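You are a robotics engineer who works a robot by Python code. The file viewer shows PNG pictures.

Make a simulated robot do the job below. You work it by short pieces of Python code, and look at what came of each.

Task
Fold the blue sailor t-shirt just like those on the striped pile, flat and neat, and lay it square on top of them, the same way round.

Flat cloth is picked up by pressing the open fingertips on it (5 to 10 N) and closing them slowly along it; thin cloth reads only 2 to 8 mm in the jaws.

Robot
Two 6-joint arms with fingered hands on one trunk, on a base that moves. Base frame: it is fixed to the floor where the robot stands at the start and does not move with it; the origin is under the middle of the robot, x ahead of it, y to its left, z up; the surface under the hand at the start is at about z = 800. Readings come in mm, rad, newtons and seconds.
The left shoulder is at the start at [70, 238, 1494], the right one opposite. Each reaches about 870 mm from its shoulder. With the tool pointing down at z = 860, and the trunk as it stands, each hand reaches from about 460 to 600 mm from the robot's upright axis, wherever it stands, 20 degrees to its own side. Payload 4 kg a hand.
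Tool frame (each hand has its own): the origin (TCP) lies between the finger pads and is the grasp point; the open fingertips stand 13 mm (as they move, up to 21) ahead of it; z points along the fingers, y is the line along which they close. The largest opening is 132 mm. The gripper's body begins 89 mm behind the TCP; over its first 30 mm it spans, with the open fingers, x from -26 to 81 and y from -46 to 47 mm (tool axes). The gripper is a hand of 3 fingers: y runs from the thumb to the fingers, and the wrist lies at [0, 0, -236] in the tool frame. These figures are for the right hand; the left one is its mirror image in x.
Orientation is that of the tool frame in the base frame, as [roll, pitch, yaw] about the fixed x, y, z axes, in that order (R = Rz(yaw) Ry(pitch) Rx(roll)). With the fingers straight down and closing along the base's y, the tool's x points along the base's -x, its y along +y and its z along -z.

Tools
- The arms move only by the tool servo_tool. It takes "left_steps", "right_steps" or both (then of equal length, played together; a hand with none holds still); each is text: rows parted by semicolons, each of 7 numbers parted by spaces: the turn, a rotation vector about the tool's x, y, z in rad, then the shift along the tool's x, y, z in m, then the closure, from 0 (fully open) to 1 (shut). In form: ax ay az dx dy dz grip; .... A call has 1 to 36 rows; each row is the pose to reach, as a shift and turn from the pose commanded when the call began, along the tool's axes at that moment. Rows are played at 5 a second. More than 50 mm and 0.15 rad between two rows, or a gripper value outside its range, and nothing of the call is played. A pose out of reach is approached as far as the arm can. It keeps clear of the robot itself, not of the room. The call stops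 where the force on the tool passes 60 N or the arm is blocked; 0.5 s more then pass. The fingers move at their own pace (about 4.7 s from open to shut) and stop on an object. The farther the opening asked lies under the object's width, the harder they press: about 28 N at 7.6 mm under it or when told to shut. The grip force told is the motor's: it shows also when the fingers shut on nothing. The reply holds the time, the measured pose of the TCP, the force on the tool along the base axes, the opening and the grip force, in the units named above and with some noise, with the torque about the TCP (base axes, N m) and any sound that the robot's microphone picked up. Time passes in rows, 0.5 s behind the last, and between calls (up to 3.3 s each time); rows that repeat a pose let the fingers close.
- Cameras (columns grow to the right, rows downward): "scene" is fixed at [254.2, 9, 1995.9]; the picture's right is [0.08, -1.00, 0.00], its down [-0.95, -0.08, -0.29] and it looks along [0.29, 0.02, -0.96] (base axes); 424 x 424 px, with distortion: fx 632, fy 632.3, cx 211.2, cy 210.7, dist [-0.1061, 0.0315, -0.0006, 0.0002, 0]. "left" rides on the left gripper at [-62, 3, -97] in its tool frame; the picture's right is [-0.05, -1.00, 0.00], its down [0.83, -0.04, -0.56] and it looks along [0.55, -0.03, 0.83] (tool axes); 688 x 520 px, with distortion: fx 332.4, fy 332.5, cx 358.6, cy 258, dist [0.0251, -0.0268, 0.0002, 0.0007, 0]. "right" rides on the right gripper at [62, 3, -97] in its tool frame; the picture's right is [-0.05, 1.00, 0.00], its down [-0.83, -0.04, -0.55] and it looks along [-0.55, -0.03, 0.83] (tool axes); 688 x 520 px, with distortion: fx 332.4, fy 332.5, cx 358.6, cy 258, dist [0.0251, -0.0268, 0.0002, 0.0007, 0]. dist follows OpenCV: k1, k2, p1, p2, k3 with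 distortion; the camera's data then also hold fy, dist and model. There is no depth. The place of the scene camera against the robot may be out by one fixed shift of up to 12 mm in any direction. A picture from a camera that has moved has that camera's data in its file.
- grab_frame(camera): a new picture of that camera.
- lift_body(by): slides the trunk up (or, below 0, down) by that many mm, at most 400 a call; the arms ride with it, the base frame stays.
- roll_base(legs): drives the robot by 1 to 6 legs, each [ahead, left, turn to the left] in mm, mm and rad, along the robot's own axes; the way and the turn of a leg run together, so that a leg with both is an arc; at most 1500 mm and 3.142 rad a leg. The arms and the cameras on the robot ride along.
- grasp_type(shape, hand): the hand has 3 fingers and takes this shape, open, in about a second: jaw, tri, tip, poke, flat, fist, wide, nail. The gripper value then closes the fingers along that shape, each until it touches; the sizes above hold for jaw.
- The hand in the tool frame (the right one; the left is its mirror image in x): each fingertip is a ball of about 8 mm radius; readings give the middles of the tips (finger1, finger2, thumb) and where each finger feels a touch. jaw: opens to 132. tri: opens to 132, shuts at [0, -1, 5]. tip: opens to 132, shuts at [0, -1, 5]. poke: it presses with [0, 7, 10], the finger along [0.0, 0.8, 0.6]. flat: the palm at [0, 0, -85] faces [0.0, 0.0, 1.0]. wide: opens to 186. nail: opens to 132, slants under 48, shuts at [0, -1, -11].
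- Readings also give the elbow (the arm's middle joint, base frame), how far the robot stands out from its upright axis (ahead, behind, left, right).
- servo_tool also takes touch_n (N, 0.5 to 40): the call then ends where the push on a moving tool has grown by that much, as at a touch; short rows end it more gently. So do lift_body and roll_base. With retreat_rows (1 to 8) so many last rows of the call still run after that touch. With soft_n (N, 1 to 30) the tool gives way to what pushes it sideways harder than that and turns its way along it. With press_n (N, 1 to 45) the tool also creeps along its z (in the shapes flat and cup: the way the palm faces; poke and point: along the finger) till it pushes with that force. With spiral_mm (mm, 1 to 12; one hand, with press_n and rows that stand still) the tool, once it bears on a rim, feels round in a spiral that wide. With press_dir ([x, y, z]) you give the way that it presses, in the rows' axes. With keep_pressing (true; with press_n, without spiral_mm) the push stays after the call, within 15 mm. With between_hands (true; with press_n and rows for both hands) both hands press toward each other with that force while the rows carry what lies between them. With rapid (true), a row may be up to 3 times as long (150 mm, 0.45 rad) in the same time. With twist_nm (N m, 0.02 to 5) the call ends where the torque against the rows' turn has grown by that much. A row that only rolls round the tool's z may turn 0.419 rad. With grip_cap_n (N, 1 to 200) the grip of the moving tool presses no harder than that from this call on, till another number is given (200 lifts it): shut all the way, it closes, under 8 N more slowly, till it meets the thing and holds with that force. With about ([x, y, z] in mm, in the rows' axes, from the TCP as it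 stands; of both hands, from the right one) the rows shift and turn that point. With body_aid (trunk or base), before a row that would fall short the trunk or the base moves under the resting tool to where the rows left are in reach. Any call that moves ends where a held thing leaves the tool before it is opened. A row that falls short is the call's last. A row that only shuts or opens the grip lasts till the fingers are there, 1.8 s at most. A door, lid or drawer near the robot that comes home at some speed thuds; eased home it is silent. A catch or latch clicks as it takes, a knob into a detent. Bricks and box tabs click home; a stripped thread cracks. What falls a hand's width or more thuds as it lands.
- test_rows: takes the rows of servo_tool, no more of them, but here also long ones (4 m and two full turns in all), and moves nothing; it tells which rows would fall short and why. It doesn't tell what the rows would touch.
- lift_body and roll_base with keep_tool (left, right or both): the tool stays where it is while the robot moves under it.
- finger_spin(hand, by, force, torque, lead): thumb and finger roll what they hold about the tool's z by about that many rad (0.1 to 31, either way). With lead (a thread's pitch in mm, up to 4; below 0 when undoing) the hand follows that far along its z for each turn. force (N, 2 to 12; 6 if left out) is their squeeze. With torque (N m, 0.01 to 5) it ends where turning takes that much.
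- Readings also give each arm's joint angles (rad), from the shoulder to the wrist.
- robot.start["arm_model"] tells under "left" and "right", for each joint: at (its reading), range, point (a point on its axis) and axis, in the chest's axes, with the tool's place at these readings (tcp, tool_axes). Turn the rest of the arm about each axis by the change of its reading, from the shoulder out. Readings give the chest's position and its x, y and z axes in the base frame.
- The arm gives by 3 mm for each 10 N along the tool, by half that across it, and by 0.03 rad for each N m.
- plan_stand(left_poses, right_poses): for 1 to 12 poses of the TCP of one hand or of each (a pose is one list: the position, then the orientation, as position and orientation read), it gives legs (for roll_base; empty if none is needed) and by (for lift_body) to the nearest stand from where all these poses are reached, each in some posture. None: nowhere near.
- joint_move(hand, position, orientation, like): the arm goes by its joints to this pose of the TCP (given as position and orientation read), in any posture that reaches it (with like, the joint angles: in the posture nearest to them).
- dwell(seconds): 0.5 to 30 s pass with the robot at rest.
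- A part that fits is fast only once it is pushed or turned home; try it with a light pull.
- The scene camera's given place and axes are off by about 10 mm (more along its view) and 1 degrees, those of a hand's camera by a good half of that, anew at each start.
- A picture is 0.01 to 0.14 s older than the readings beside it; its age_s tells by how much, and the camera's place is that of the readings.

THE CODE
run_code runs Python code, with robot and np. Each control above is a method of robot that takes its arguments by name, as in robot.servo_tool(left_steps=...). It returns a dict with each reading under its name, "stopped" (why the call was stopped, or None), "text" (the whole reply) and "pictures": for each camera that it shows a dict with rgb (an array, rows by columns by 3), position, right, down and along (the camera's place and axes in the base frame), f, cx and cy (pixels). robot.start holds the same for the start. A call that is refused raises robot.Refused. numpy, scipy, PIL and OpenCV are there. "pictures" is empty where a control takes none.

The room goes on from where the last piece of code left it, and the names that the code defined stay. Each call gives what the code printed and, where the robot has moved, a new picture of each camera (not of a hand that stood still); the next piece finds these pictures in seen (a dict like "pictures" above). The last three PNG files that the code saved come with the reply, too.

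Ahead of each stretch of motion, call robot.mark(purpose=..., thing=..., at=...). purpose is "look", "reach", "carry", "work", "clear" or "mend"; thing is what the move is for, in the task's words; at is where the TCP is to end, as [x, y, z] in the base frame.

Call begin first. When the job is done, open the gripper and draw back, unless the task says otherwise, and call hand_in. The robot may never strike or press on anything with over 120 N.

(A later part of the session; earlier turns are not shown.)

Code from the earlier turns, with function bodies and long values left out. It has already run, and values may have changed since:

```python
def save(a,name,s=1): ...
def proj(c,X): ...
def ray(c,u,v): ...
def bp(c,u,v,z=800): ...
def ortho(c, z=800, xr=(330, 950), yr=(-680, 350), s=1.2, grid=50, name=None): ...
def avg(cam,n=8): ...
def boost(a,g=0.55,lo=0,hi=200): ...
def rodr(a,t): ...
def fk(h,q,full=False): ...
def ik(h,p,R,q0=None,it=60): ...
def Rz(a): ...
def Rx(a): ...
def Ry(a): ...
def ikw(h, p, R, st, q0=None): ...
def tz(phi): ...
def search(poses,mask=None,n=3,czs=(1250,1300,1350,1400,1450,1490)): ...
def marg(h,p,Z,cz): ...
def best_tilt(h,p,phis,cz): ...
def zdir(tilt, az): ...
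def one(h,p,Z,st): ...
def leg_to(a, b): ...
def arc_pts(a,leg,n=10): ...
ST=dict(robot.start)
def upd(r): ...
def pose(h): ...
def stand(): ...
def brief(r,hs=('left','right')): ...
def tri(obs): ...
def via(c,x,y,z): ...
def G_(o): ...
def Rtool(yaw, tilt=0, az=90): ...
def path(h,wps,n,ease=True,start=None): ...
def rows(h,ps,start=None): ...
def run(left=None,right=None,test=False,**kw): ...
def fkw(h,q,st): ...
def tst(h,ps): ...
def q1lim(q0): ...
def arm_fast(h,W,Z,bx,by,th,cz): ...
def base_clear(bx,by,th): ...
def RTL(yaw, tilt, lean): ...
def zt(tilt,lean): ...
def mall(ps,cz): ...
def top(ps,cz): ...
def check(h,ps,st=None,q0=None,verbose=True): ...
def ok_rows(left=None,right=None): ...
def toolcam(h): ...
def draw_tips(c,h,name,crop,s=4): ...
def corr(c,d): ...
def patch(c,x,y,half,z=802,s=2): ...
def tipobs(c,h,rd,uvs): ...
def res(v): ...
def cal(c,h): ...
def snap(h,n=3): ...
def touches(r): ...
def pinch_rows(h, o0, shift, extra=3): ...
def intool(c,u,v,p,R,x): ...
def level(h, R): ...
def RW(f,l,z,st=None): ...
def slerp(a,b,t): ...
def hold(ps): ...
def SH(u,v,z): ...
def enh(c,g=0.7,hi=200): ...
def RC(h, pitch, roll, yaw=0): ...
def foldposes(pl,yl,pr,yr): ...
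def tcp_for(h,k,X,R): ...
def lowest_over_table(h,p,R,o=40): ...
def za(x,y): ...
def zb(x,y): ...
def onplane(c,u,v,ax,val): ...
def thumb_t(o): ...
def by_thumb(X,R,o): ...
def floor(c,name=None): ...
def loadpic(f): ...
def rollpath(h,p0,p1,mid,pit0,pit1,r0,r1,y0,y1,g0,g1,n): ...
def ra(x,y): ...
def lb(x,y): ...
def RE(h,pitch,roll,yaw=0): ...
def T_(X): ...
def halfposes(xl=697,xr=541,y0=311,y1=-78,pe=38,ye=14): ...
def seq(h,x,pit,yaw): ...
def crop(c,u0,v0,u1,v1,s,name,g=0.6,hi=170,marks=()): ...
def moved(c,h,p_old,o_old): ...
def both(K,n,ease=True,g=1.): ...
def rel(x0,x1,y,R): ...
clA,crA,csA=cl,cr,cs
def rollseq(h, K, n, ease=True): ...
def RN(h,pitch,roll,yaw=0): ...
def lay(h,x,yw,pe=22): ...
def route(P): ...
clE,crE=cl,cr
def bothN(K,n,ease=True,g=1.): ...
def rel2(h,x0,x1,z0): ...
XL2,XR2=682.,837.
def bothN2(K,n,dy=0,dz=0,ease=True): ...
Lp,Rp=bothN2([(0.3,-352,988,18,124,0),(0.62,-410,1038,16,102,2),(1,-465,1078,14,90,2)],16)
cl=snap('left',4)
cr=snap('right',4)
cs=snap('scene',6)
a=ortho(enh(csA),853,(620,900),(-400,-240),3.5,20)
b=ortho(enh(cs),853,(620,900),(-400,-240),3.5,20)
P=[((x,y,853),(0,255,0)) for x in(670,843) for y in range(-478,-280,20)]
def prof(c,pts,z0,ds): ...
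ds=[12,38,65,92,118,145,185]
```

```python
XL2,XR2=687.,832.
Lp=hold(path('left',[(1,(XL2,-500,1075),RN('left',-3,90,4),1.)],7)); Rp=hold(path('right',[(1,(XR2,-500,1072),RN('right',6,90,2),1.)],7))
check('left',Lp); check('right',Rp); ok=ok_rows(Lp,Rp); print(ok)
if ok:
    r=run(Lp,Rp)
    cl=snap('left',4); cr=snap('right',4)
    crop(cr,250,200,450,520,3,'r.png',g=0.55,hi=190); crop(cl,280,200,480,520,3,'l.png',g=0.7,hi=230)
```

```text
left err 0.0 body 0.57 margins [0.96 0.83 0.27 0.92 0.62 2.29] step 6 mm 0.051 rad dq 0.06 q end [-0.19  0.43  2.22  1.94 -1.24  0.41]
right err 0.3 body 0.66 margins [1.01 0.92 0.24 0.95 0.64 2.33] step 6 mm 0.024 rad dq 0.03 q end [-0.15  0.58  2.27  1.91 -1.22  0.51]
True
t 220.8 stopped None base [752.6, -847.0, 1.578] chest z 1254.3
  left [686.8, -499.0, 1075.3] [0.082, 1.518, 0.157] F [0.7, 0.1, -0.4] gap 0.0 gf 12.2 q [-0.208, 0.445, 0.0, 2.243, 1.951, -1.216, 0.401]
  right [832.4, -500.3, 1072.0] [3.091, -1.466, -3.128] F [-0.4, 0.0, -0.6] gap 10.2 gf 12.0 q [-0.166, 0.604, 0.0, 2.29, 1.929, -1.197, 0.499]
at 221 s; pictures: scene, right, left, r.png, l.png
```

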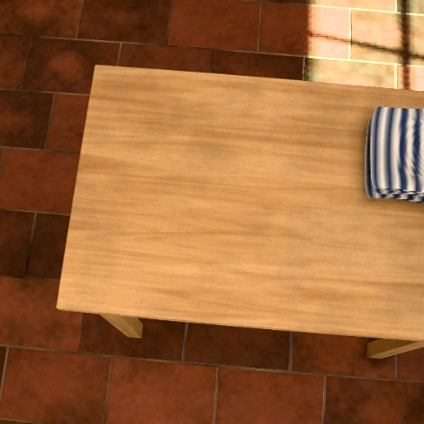

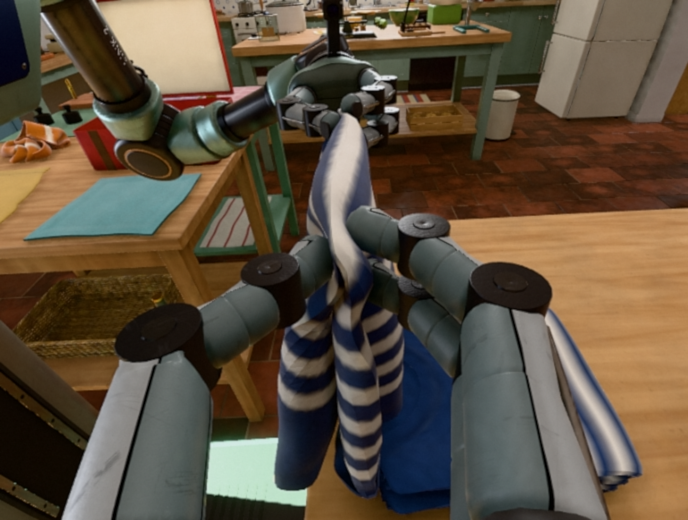

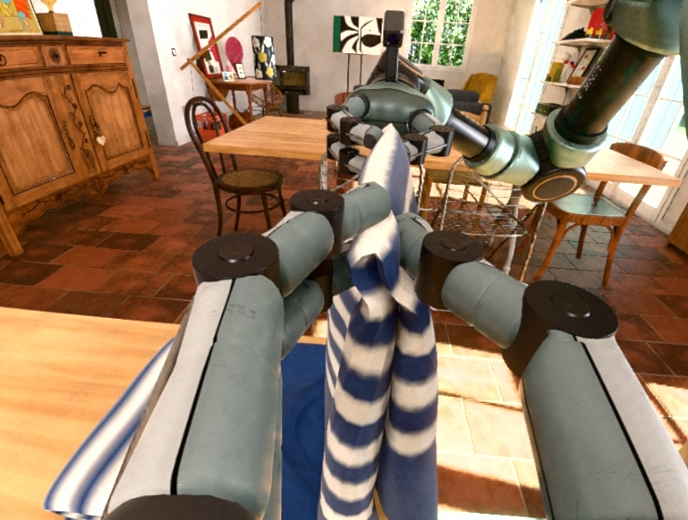

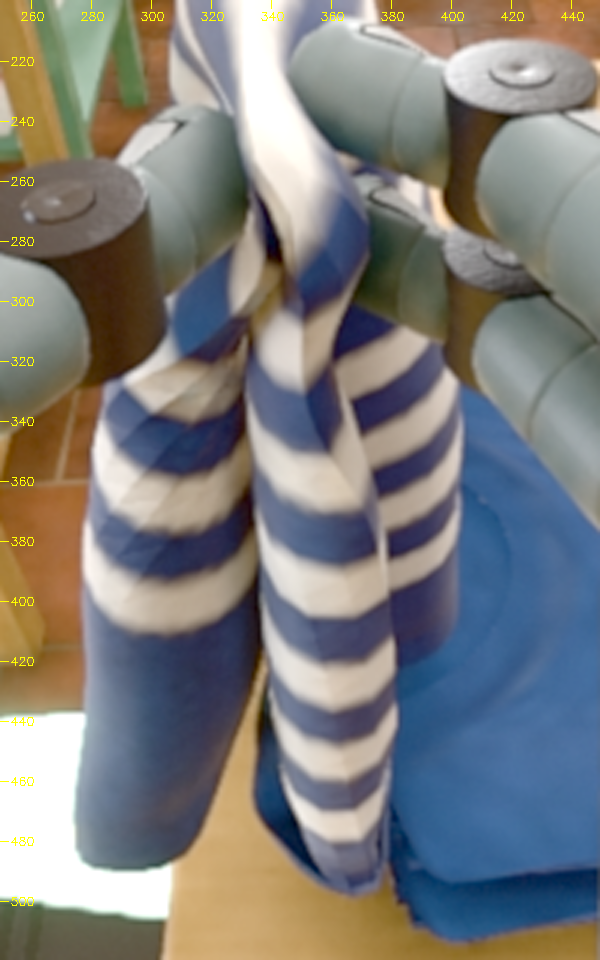

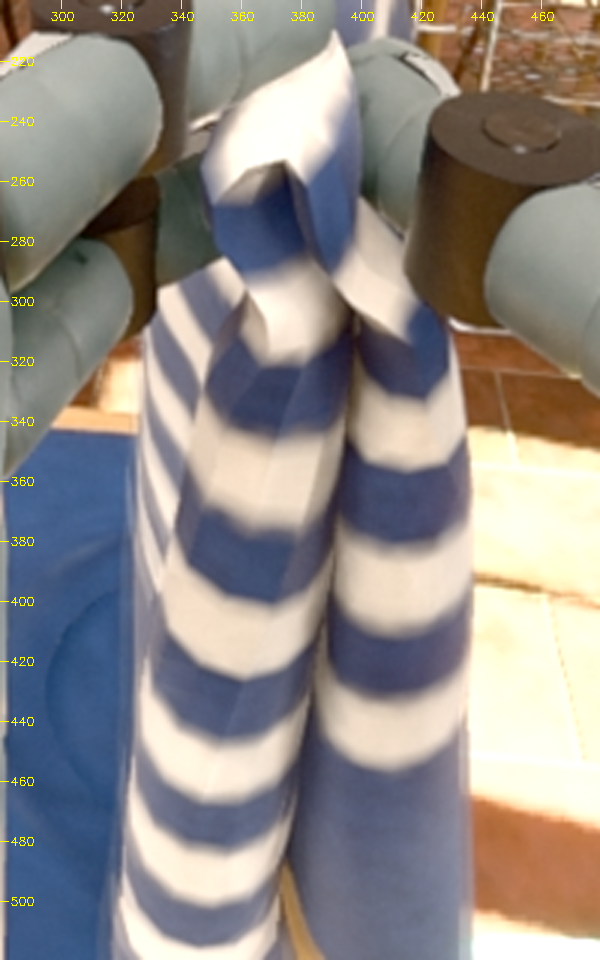

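```python
print('L hem half',prof(cl,[(370,321),(370,375),(362,426),(352,467),(352,492),(350,514)],1075.3,ds))
print('R hem half',prof(cr,[(350,330),(364,371),(363,406),(361,438),(360,460),(361,480),(367,497)],1072,[12,38,65,92,118,145,188]))
print('L collar half',prof(cl,[(415,356),(411,411),(410,457)],1075.3,[30,56,83]))
print('R collar half',prof(cr,[(316,340),(309,378),(303,411),(290,489)],1072,[30,56,83,180]))
print('belly',bp(cr,400,405,885).round(),bp(cr,403,360,950).round())
```

```text
L hem half [(657, -496, 1063), (660, -498, 1037), (659, -496, 1010), (658, -494, 983), (660, -495, 957), (662, -495, 930)]
R hem half [(853, -498, 1060), (853, -495, 1034), (853, -496, 1007), (855, -498, 980), (856, -499, 954), (857, -500, 927), (854, -497, 884)]
L collar half [(662, -512, 1045), (660, -514, 1019), (659, -517, 992)]
R collar half [(843, -513, 1042), (844, -519, 1016), (845, -526, 989), (849, -548, 892)]
belly [ 793. -467.  885.] [ 794. -467.  950.]
at 221 s; pictures: none, as the robot has not moved
```

```python
def Rtw(h,ro,tw,tau):
    f=np.radians(ro); return RN(h,tw*np.sin(f)-tau*np.cos(f),ro,tw*np.cos(f)+tau*np.sin(f))
K=[(-522,1060,90,3),(-526,1041,91,3),(-506,1032,95,4),(-474,1022,102,5),(-440,1003,113,7),(-402,974,128,11),(-362,944,145,15),(-328,914,160,19),(-302,891,171,22)]
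pts=np.array([(-500,1072)]+[k[:2] for k in K],float); d=np.r_[0,np.cumsum(np.hypot(*np.diff(pts,axis=0).T))]; d=d[1:]/d[-1]
XL2,XR2=687.5,833.
Lp=hold(path('left',[(t,(XL2,y+3*np.sin(np.radians(ro-90)),z+3*np.cos(np.radians(ro-90))-2*(ro-90)/81),Rtw('left',ro,-2,tau),1.) for t,(y,z,ro,tau) in zip(d,K)],28))
Rp=hold(path('right',[(t,(XR2,y,z),Rtw('right',ro,8,tau),1.) for t,(y,z,ro,tau) in zip(d,K)],28))
check('left',Lp); check('right',Rp); ok=ok_rows(Lp,Rp); print(ok,Lp[-1][0],Rp[-1][0])
if ok:
    r=run(Lp,Rp)
    cl=snap('left',4); cr=snap('right',4); cs=snap('scene',4)
    save(enh(cl,0.8,235)['rgb'],'l.png',1.5); save(enh(cr,0.7,210)['rgb'],'r.png',1.5); ortho(enh(cs),880,(600,920),(-420,-200),3,20,'s.png')
```

```text
left err 0.3 body 0.26 margins [0.85 0.51 0.25 0.91 0.45 1.46] step 14 mm 0.084 rad dq 0.08 q end [ 0.38  0.1   1.3   1.29 -1.56  1.54]
right err 0.3 body 0.31 margins [0.86 0.53 0.17 0.93 0.29 1.57] step 14 mm 0.079 rad dq 0.06 q end [ 0.49  0.13  1.14  1.29 -1.71  1.43]
True [ 687.5   -299.037  889.469] [ 833. -302.  891.]
t 227.5 stopped None base [752.6, -847.0, 1.578] chest z 1254.3
  left [689.2, -299.7, 890.2] [-1.95, 0.145, -1.539] F [0.3, -0.4, 2.9] gap 0.0 gf 11.8 q [0.363, 0.103, 0.0, 1.335, 1.29, -1.564, 1.553]
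  right [832.3, -302.8, 891.0] [-1.972, -0.141, 1.707] F [-0.3, -0.4, -0.8] gap 9.0 gf 12.1 q [0.468, 0.131, 0.0, 1.192, 1.3, -1.714, 1.456]
  ! left_touch: [-, [12.5, 33.1, -6.0], -]
at 234 s; pictures: scene, right, left, l.png, r.png, s.png
```

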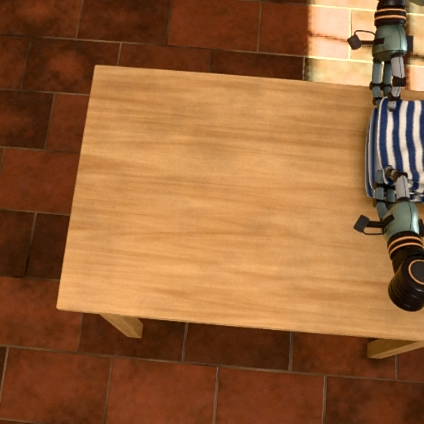

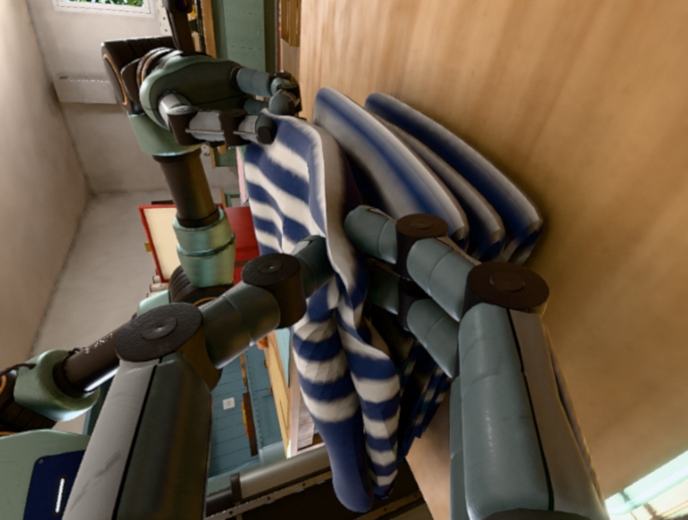

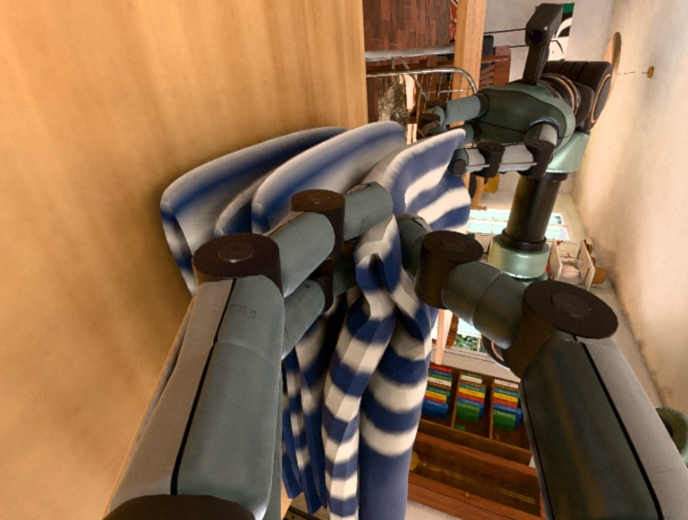

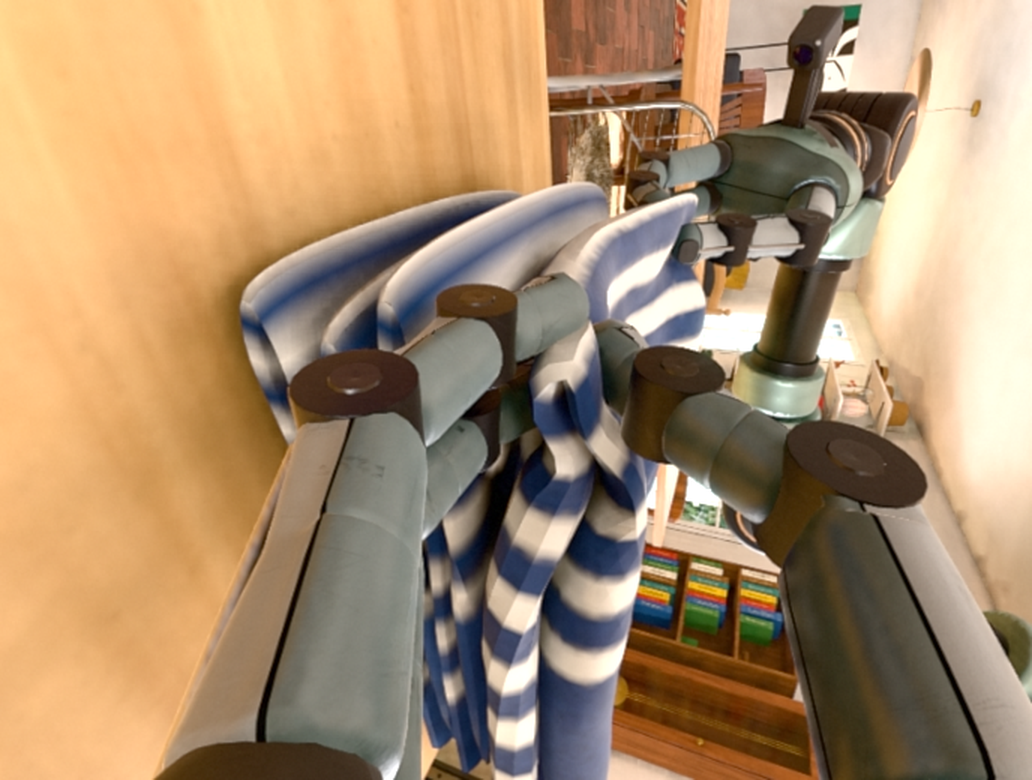

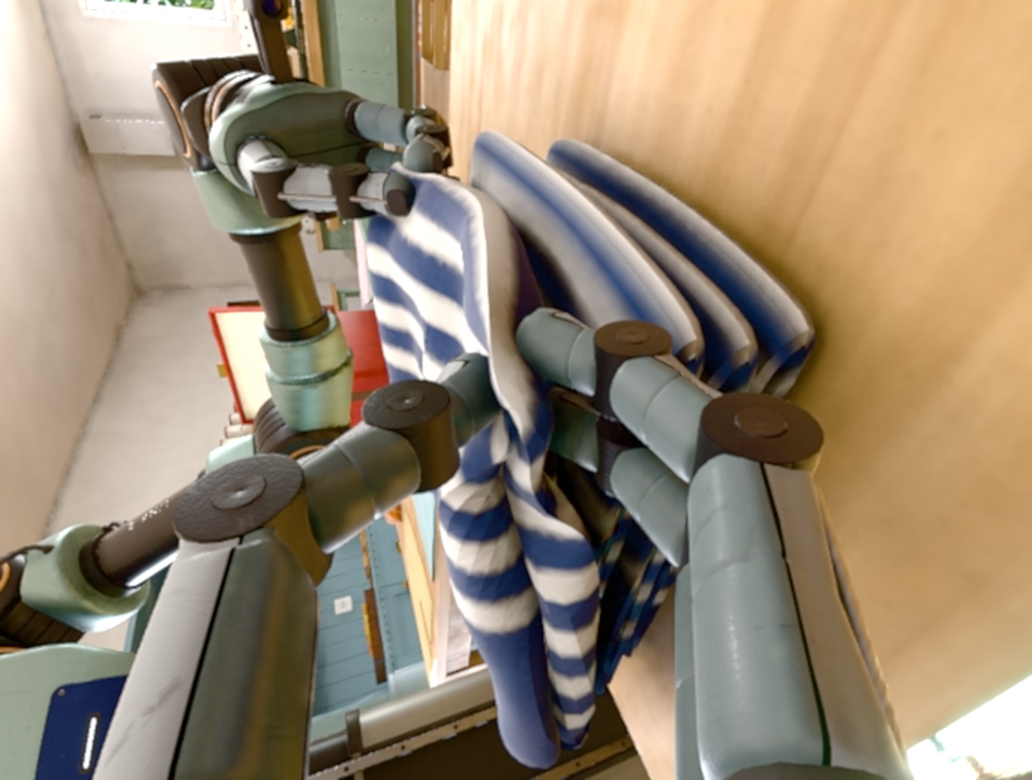

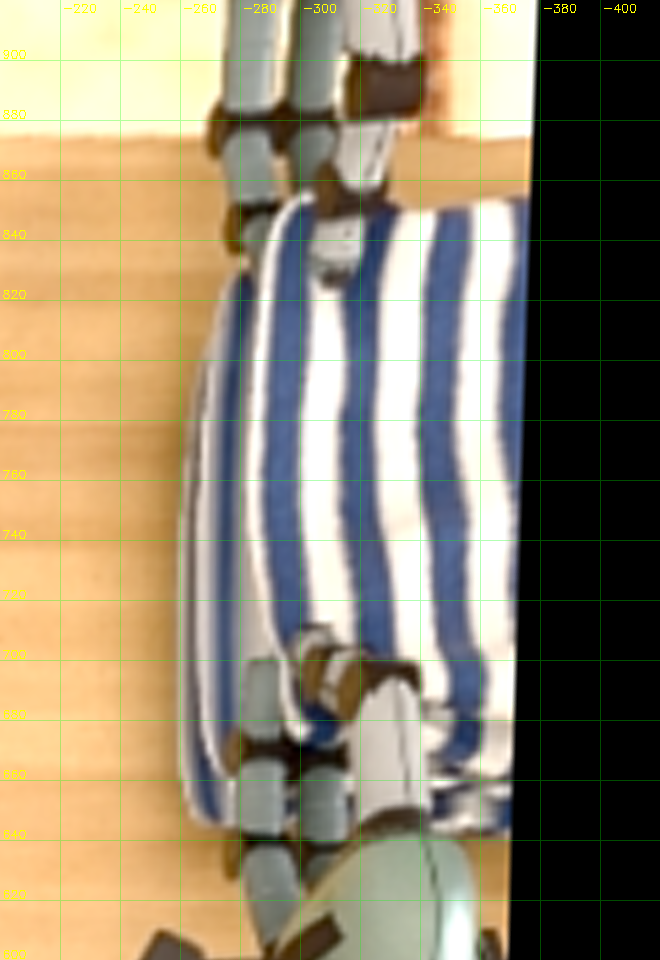

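```python
cl=snap('left',4); cr=snap('right',4); cs=snap('scene',6)
crop(cr,260,300,460,520,4.5,'r.png',g=0.55,hi=190); crop(cl,260,300,460,520,4.5,'l.png',g=0.7,hi=230)
a=ortho(enh(csA),853,(620,900),(-400,-240),3.5,20); b=ortho(enh(cs),853,(620,900),(-400,-240),3.5,20)
save(np.hstack([a,b]),'s.png')
for nm,c,(u,v),y in (('shoulder R',cr,(355,512),-486),('hem R',cr,(383,498),-490),('stripe R',cr,(381,484),-448),('shoulder stripe R',cr,(335,421),-390),('shoulder stripe L',cl,(388,455),-383),('stripe5 L',cl,(342,499),-410)):
    print(nm,onplane(c,u,v,1,y))
```

```text
shoulder R [ 865.6 -486.   873. ]
hem R [ 864.  -490.   851.2]
stripe R [ 866.1 -448.   862. ]
shoulder stripe R [ 848.3 -390.   890.1]
shoulder stripe L [ 664.9 -383.   895.9]
stripe5 L [ 654.8 -410.   877. ]
at 241 s; pictures: r.png, l.png, s.png
```

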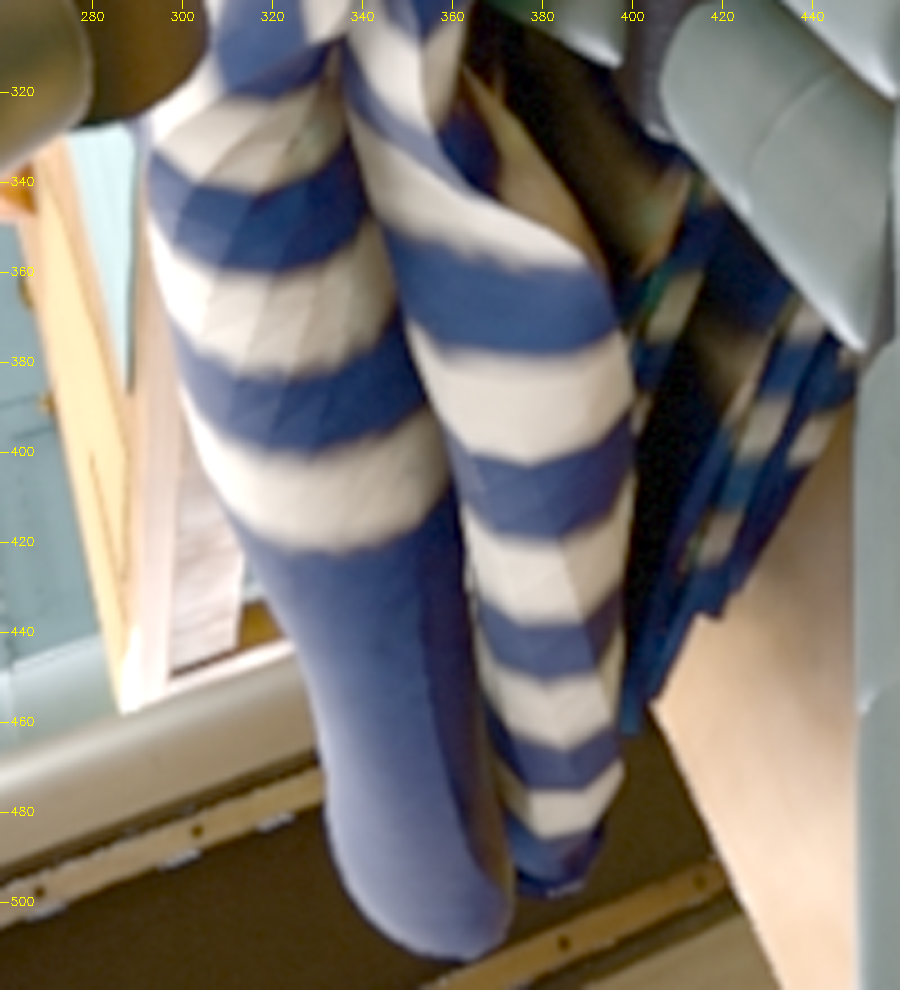

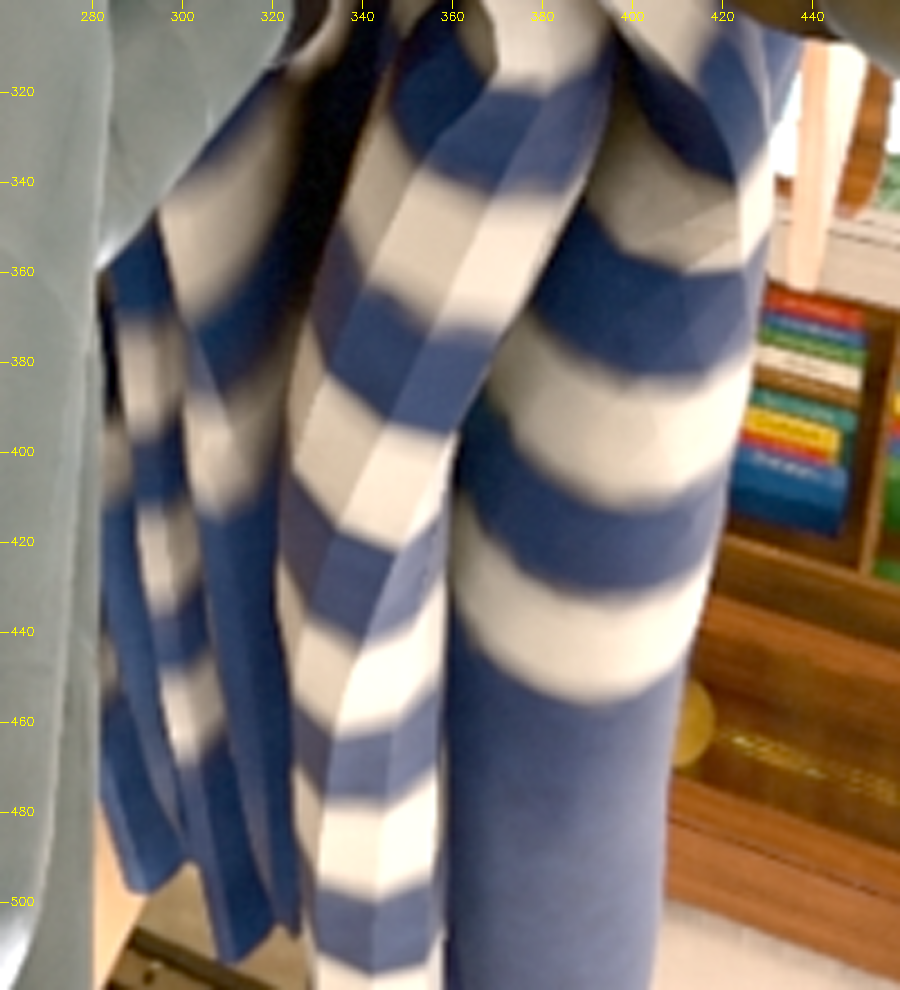

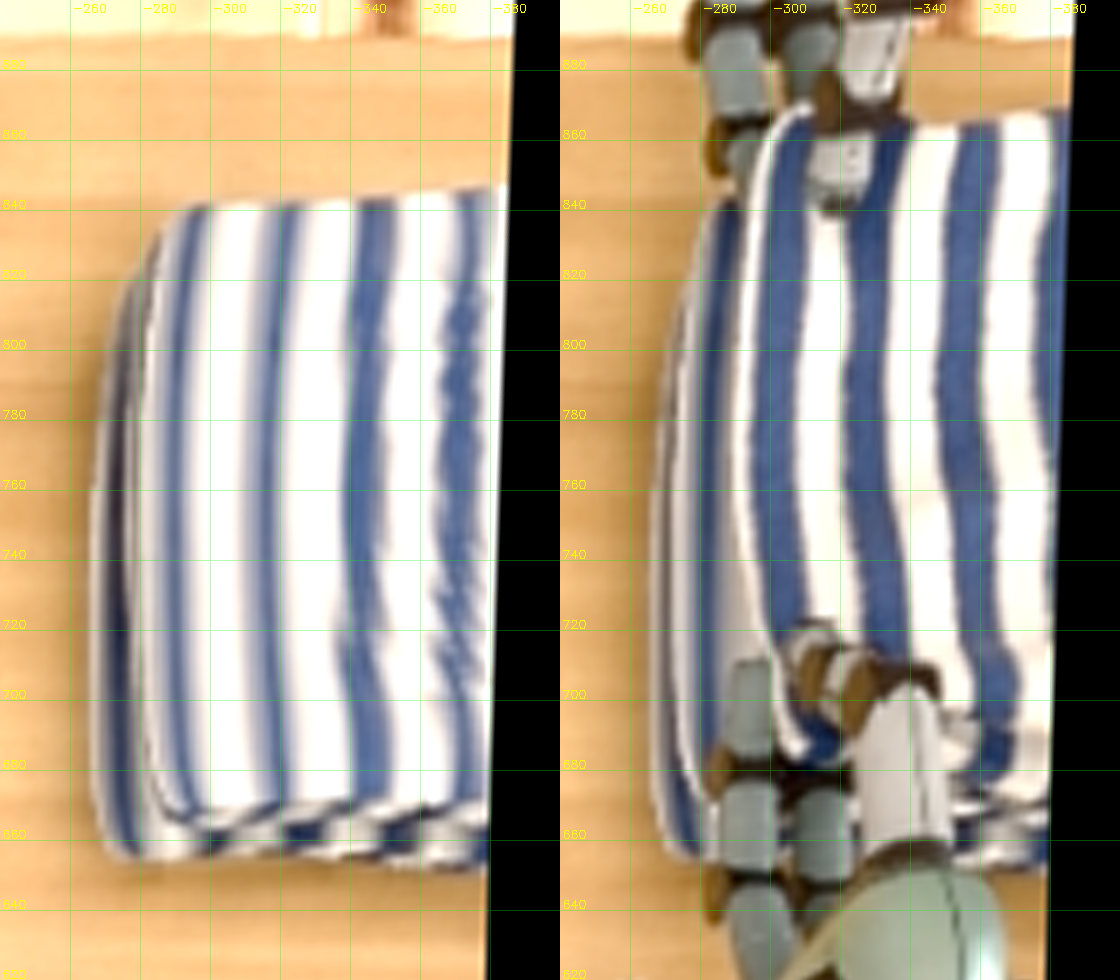

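```python
pL,RLc=pose('left'); pR,RRc=pose('right')
g=G_(44)
Lp=[(np.array([687.5,-298,894.]),RLc,1.),(np.array([687.,-294,895.]),RLc,1.)]
Rp=[(np.array([832.5,-301,893.]),RRc,1.),(np.array([832.5,-298,894.]),RRc,1.)]
for s in np.linspace(0,1,9)[1:]:
    Lp.append((np.array([687.+5*s,-294,895+21*min(1,1.1*s)]),RLc,g)); Rp.append((np.array([832.5-3*s,-298,894+16*min(1,1.25*s)]),RRc,g))
Lp+=[Lp[-1]]; Rp+=[Rp[-1]]
print(ok_rows(Lp,Rp))
robot.mark(purpose="clear",thing="folded blue sailor t-shirt on the striped pile",at=[895,-300,912])
r=run(Lp,Rp)
cl=snap('left',3); cr=snap('right',3); cs=snap('scene',3)
save(enh(cl,0.8,235)['rgb'],'l.png',1.3); save(enh(cr,0.7,210)['rgb'],'r.png',1.3)
print(ST['left_fingertips'],ST['right_fingertips'])
```

```text
True
t 243.4 stopped None base [752.6, -847.0, 1.578] chest z 1254.3
  left [691.7, -293.8, 914.5] [-1.948, 0.147, -1.539] F [0.7, 0.1, -0.5] gap 44.7 gf 0.1 q [0.386, 0.099, 0.0, 1.379, 1.288, -1.583, 1.614]
  right [829.1, -297.6, 909.4] [-1.972, -0.141, 1.707] F [-0.6, -0.5, -0.8] gap 44.7 gf 0.0 q [0.485, 0.127, 0.0, 1.225, 1.302, -1.726, 1.504]
[[-12.4, 30.3, 5.8], [11.8, 30.5, 5.0], [-0.6, -31.4, 2.9]] [[12.3, 30.4, 5.1], [-12.2, 30.2, 5.1], [-0.6, -32.3, 3.8]]
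at 243 s; pictures: scene, right, left, l.png, r.png
```

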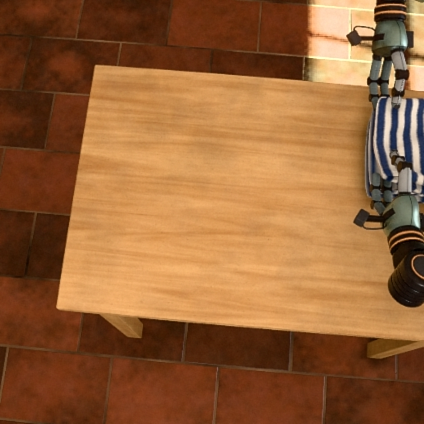

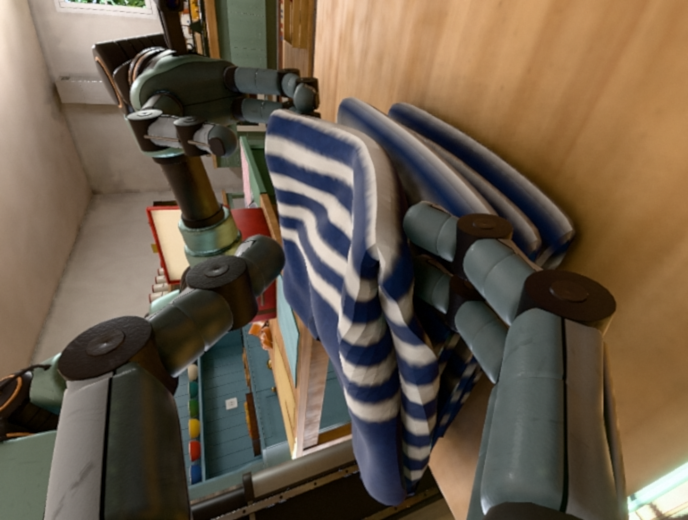

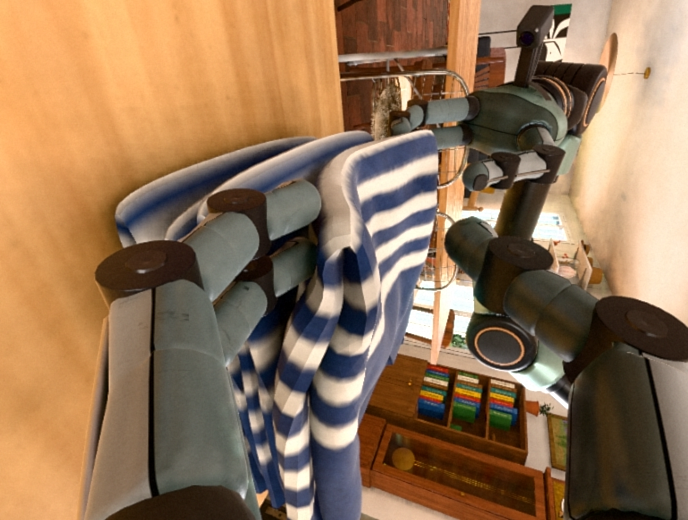

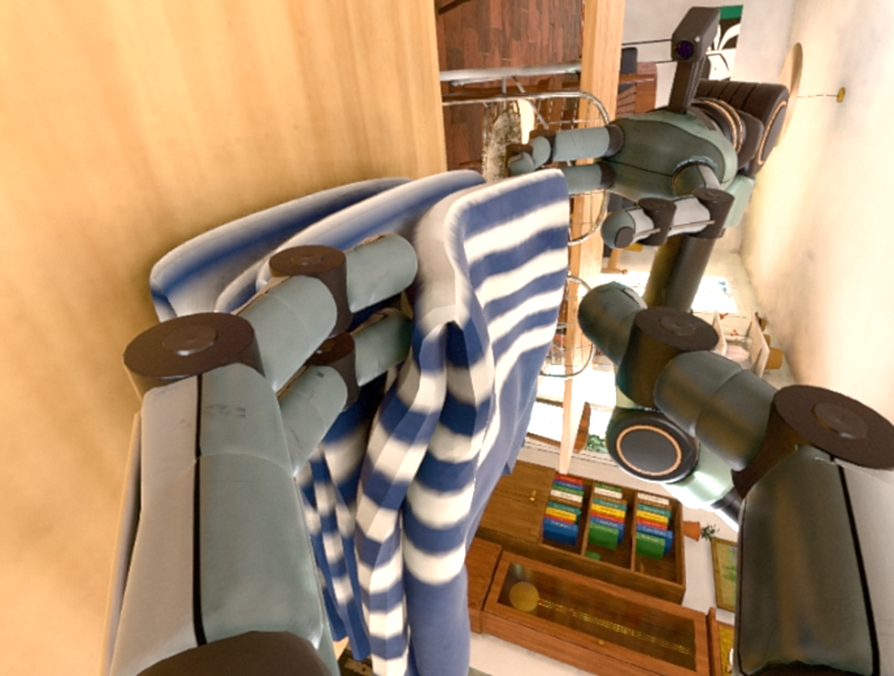

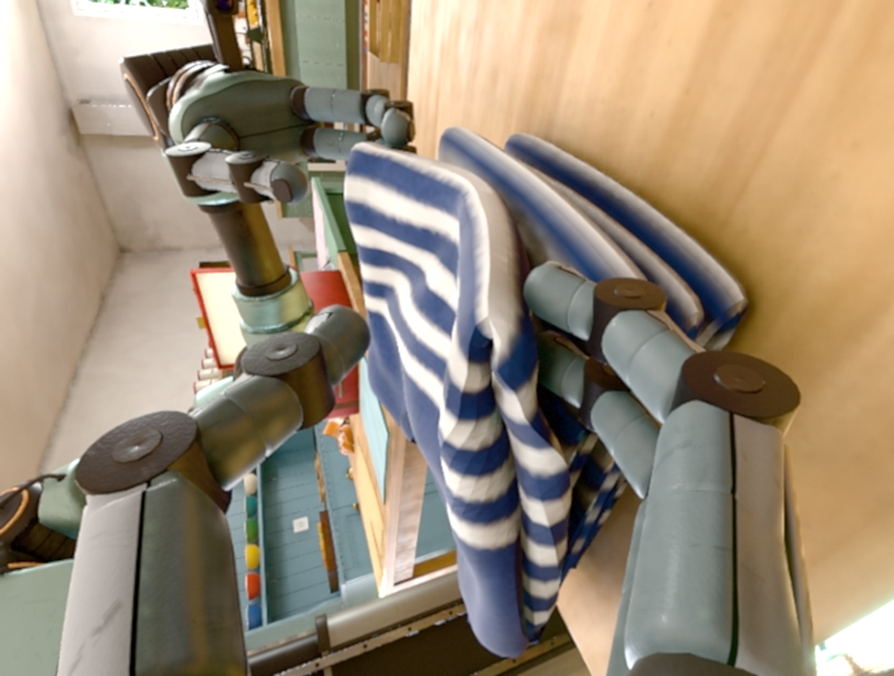

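```python
pL,RLc=pose('left'); pR,RRc=pose('right')
g=G_(44)
Lp=[(pL+np.array([-54*s,0,-2*s]),RLc,g) for s in(0.08,0.22,0.42,0.65,0.86,1)]
Rp=[(pR+np.array([54*s,0,-1*s]),RRc,g) for s in(0.08,0.22,0.42,0.65,0.86,1)]
L2=path('left',[(0.4,(620,-312,955),RN('left',27,163,6),0.),(1,(635,-355,1010),RN('left',38,148,6),0.)],11,start=Lp[-1][:2])
R2=path('right',[(0.4,(900,-314,952),RN('right',27,163,0),0.),(1,(885,-355,1010),RN('right',38,148,6),0.)],11,start=Rp[-1][:2])
Lp+=[(p,R,G_(44+88*min(1,(i+1)/8))) for i,(p,R,_) in enumerate(L2)]; Rp+=[(p,R,G_(44+88*min(1,(i+1)/8))) for i,(p,R,_) in enumerate(R2)]
check('left',Lp); check('right',Rp); ok=ok_rows(Lp,Rp); print(ok,[lowest_over_table('left',p,R,(1-g)*132)[0] for p,R,g in Lp])
if ok:
    r=run(Lp,Rp)
    cl=snap('left',4); cr=snap('right',4); cs=snap('scene',4)
    save(enh(cl,0.8,235)['rgb'],'l.png',1.5); save(enh(cr,0.7,210)['rgb'],'r.png',1.5); ortho(enh(cs),880,(600,920),(-420,-200),3,20,'s.png')
```

```text
left err 0.2 body 0.26 margins [1.54 0.51 0.64 1.46 0.16 1.33] step 12 mm 0.059 rad dq 0.06 q end [ 0.39  0.25  1.87  1.24 -1.84  1.67]
right err 0.2 body 0.32 margins [1.53 0.53 0.64 1.44 0.2  1.33] step 13 mm 0.053 rad dq 0.08 q end [ 0.37  0.32  1.88  1.29 -1.81  1.67]
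True [71.0, 70.7, 70.3, 69.9, 69.4, 69.2, 71.6, 75.9, 81.7, 88.5, 96.0, 104.3, 112.6, 120.5, 131.6, 141.1, 148.6]
t 247.3 stopped None base [752.6, -847.0, 1.578] chest z 1254.3
  left [635.1, -354.9, 1010.2] [-2.313, 0.426, -1.827] F [0.5, 0.3, 0.0] gap 131.7 gf 0.1 q [0.377, 0.264, 0.0, 1.899, 1.248, -1.84, 1.689]
  right [885.4, -355.0, 1010.2] [-2.318, -0.435, 1.838] F [-0.4, -0.1, -1.0] gap 131.7 gf 0.1 q [0.361, 0.337, 0.0, 1.904, 1.307, -1.803, 1.684]
at 247 s; pictures: scene, right, left, l.png, r.png, s.png
```

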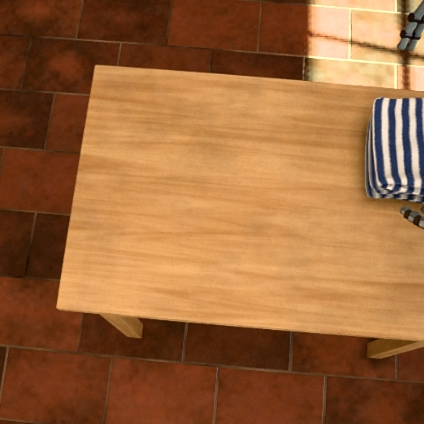

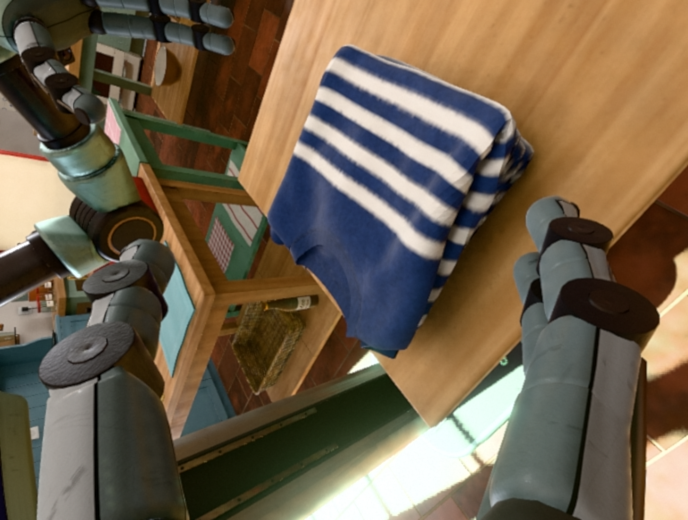

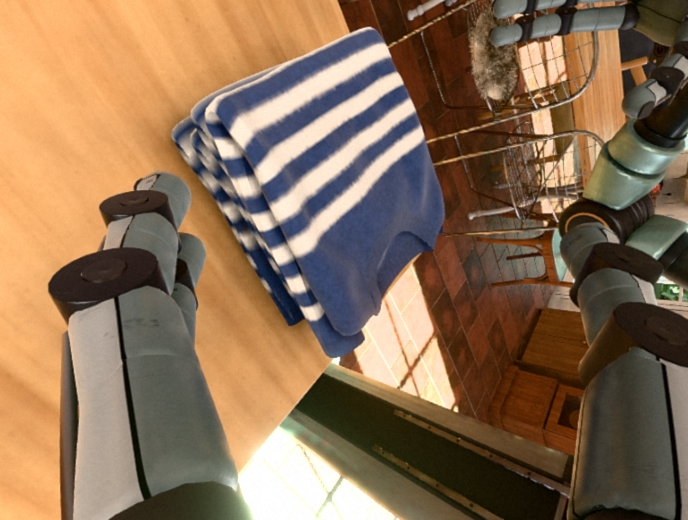

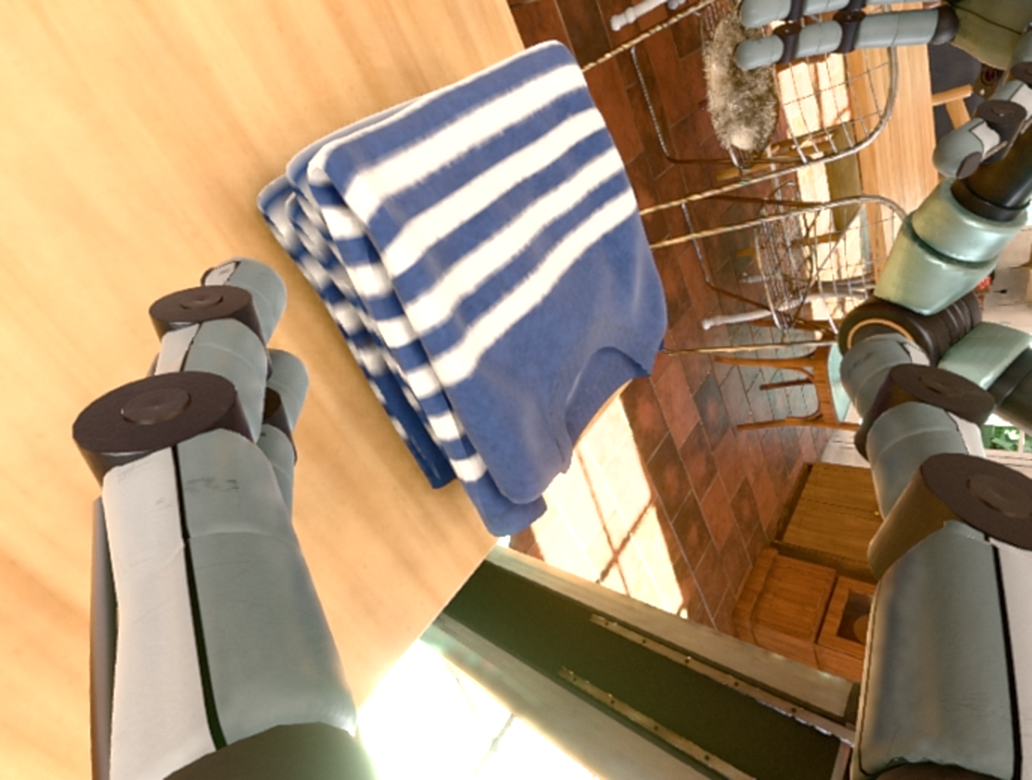

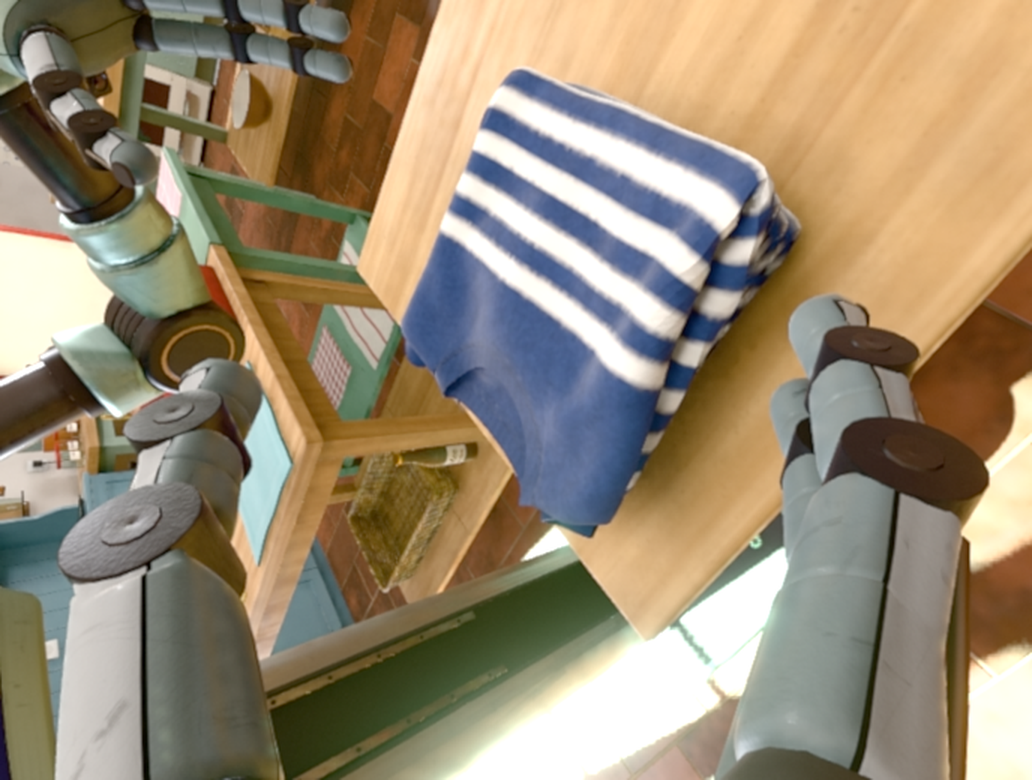

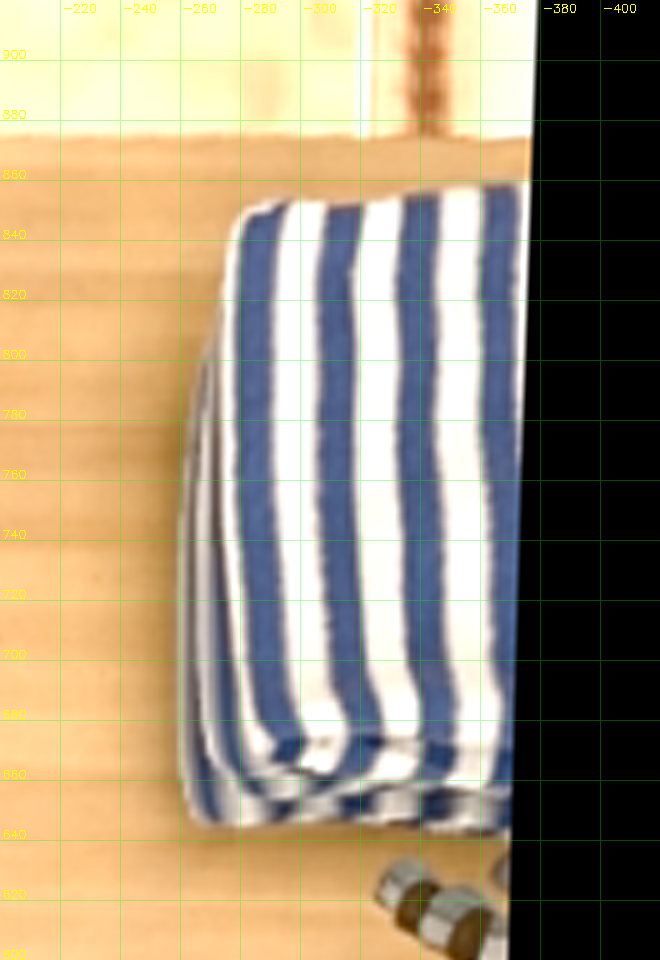

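```python
cl=snap('left',8); cr=snap('right',8); cs=snap('scene',8); clF,crF,csF=cl,cr,cs
ims=[ortho(enh(c,g,hi),888,(630,900),(-530,-250),2.2,20) for c,g,hi in((cl,0.8,235),(cr,0.65,205))]
save(np.hstack(ims),'o.png')
crop(cl,150,10,470,380,3,'l.png',g=0.75,hi=230); crop(cr,250,30,550,380,3,'r.png',g=0.6,hi=200)
```

```text
at 247 s; pictures: o.png, l.png, r.png
```

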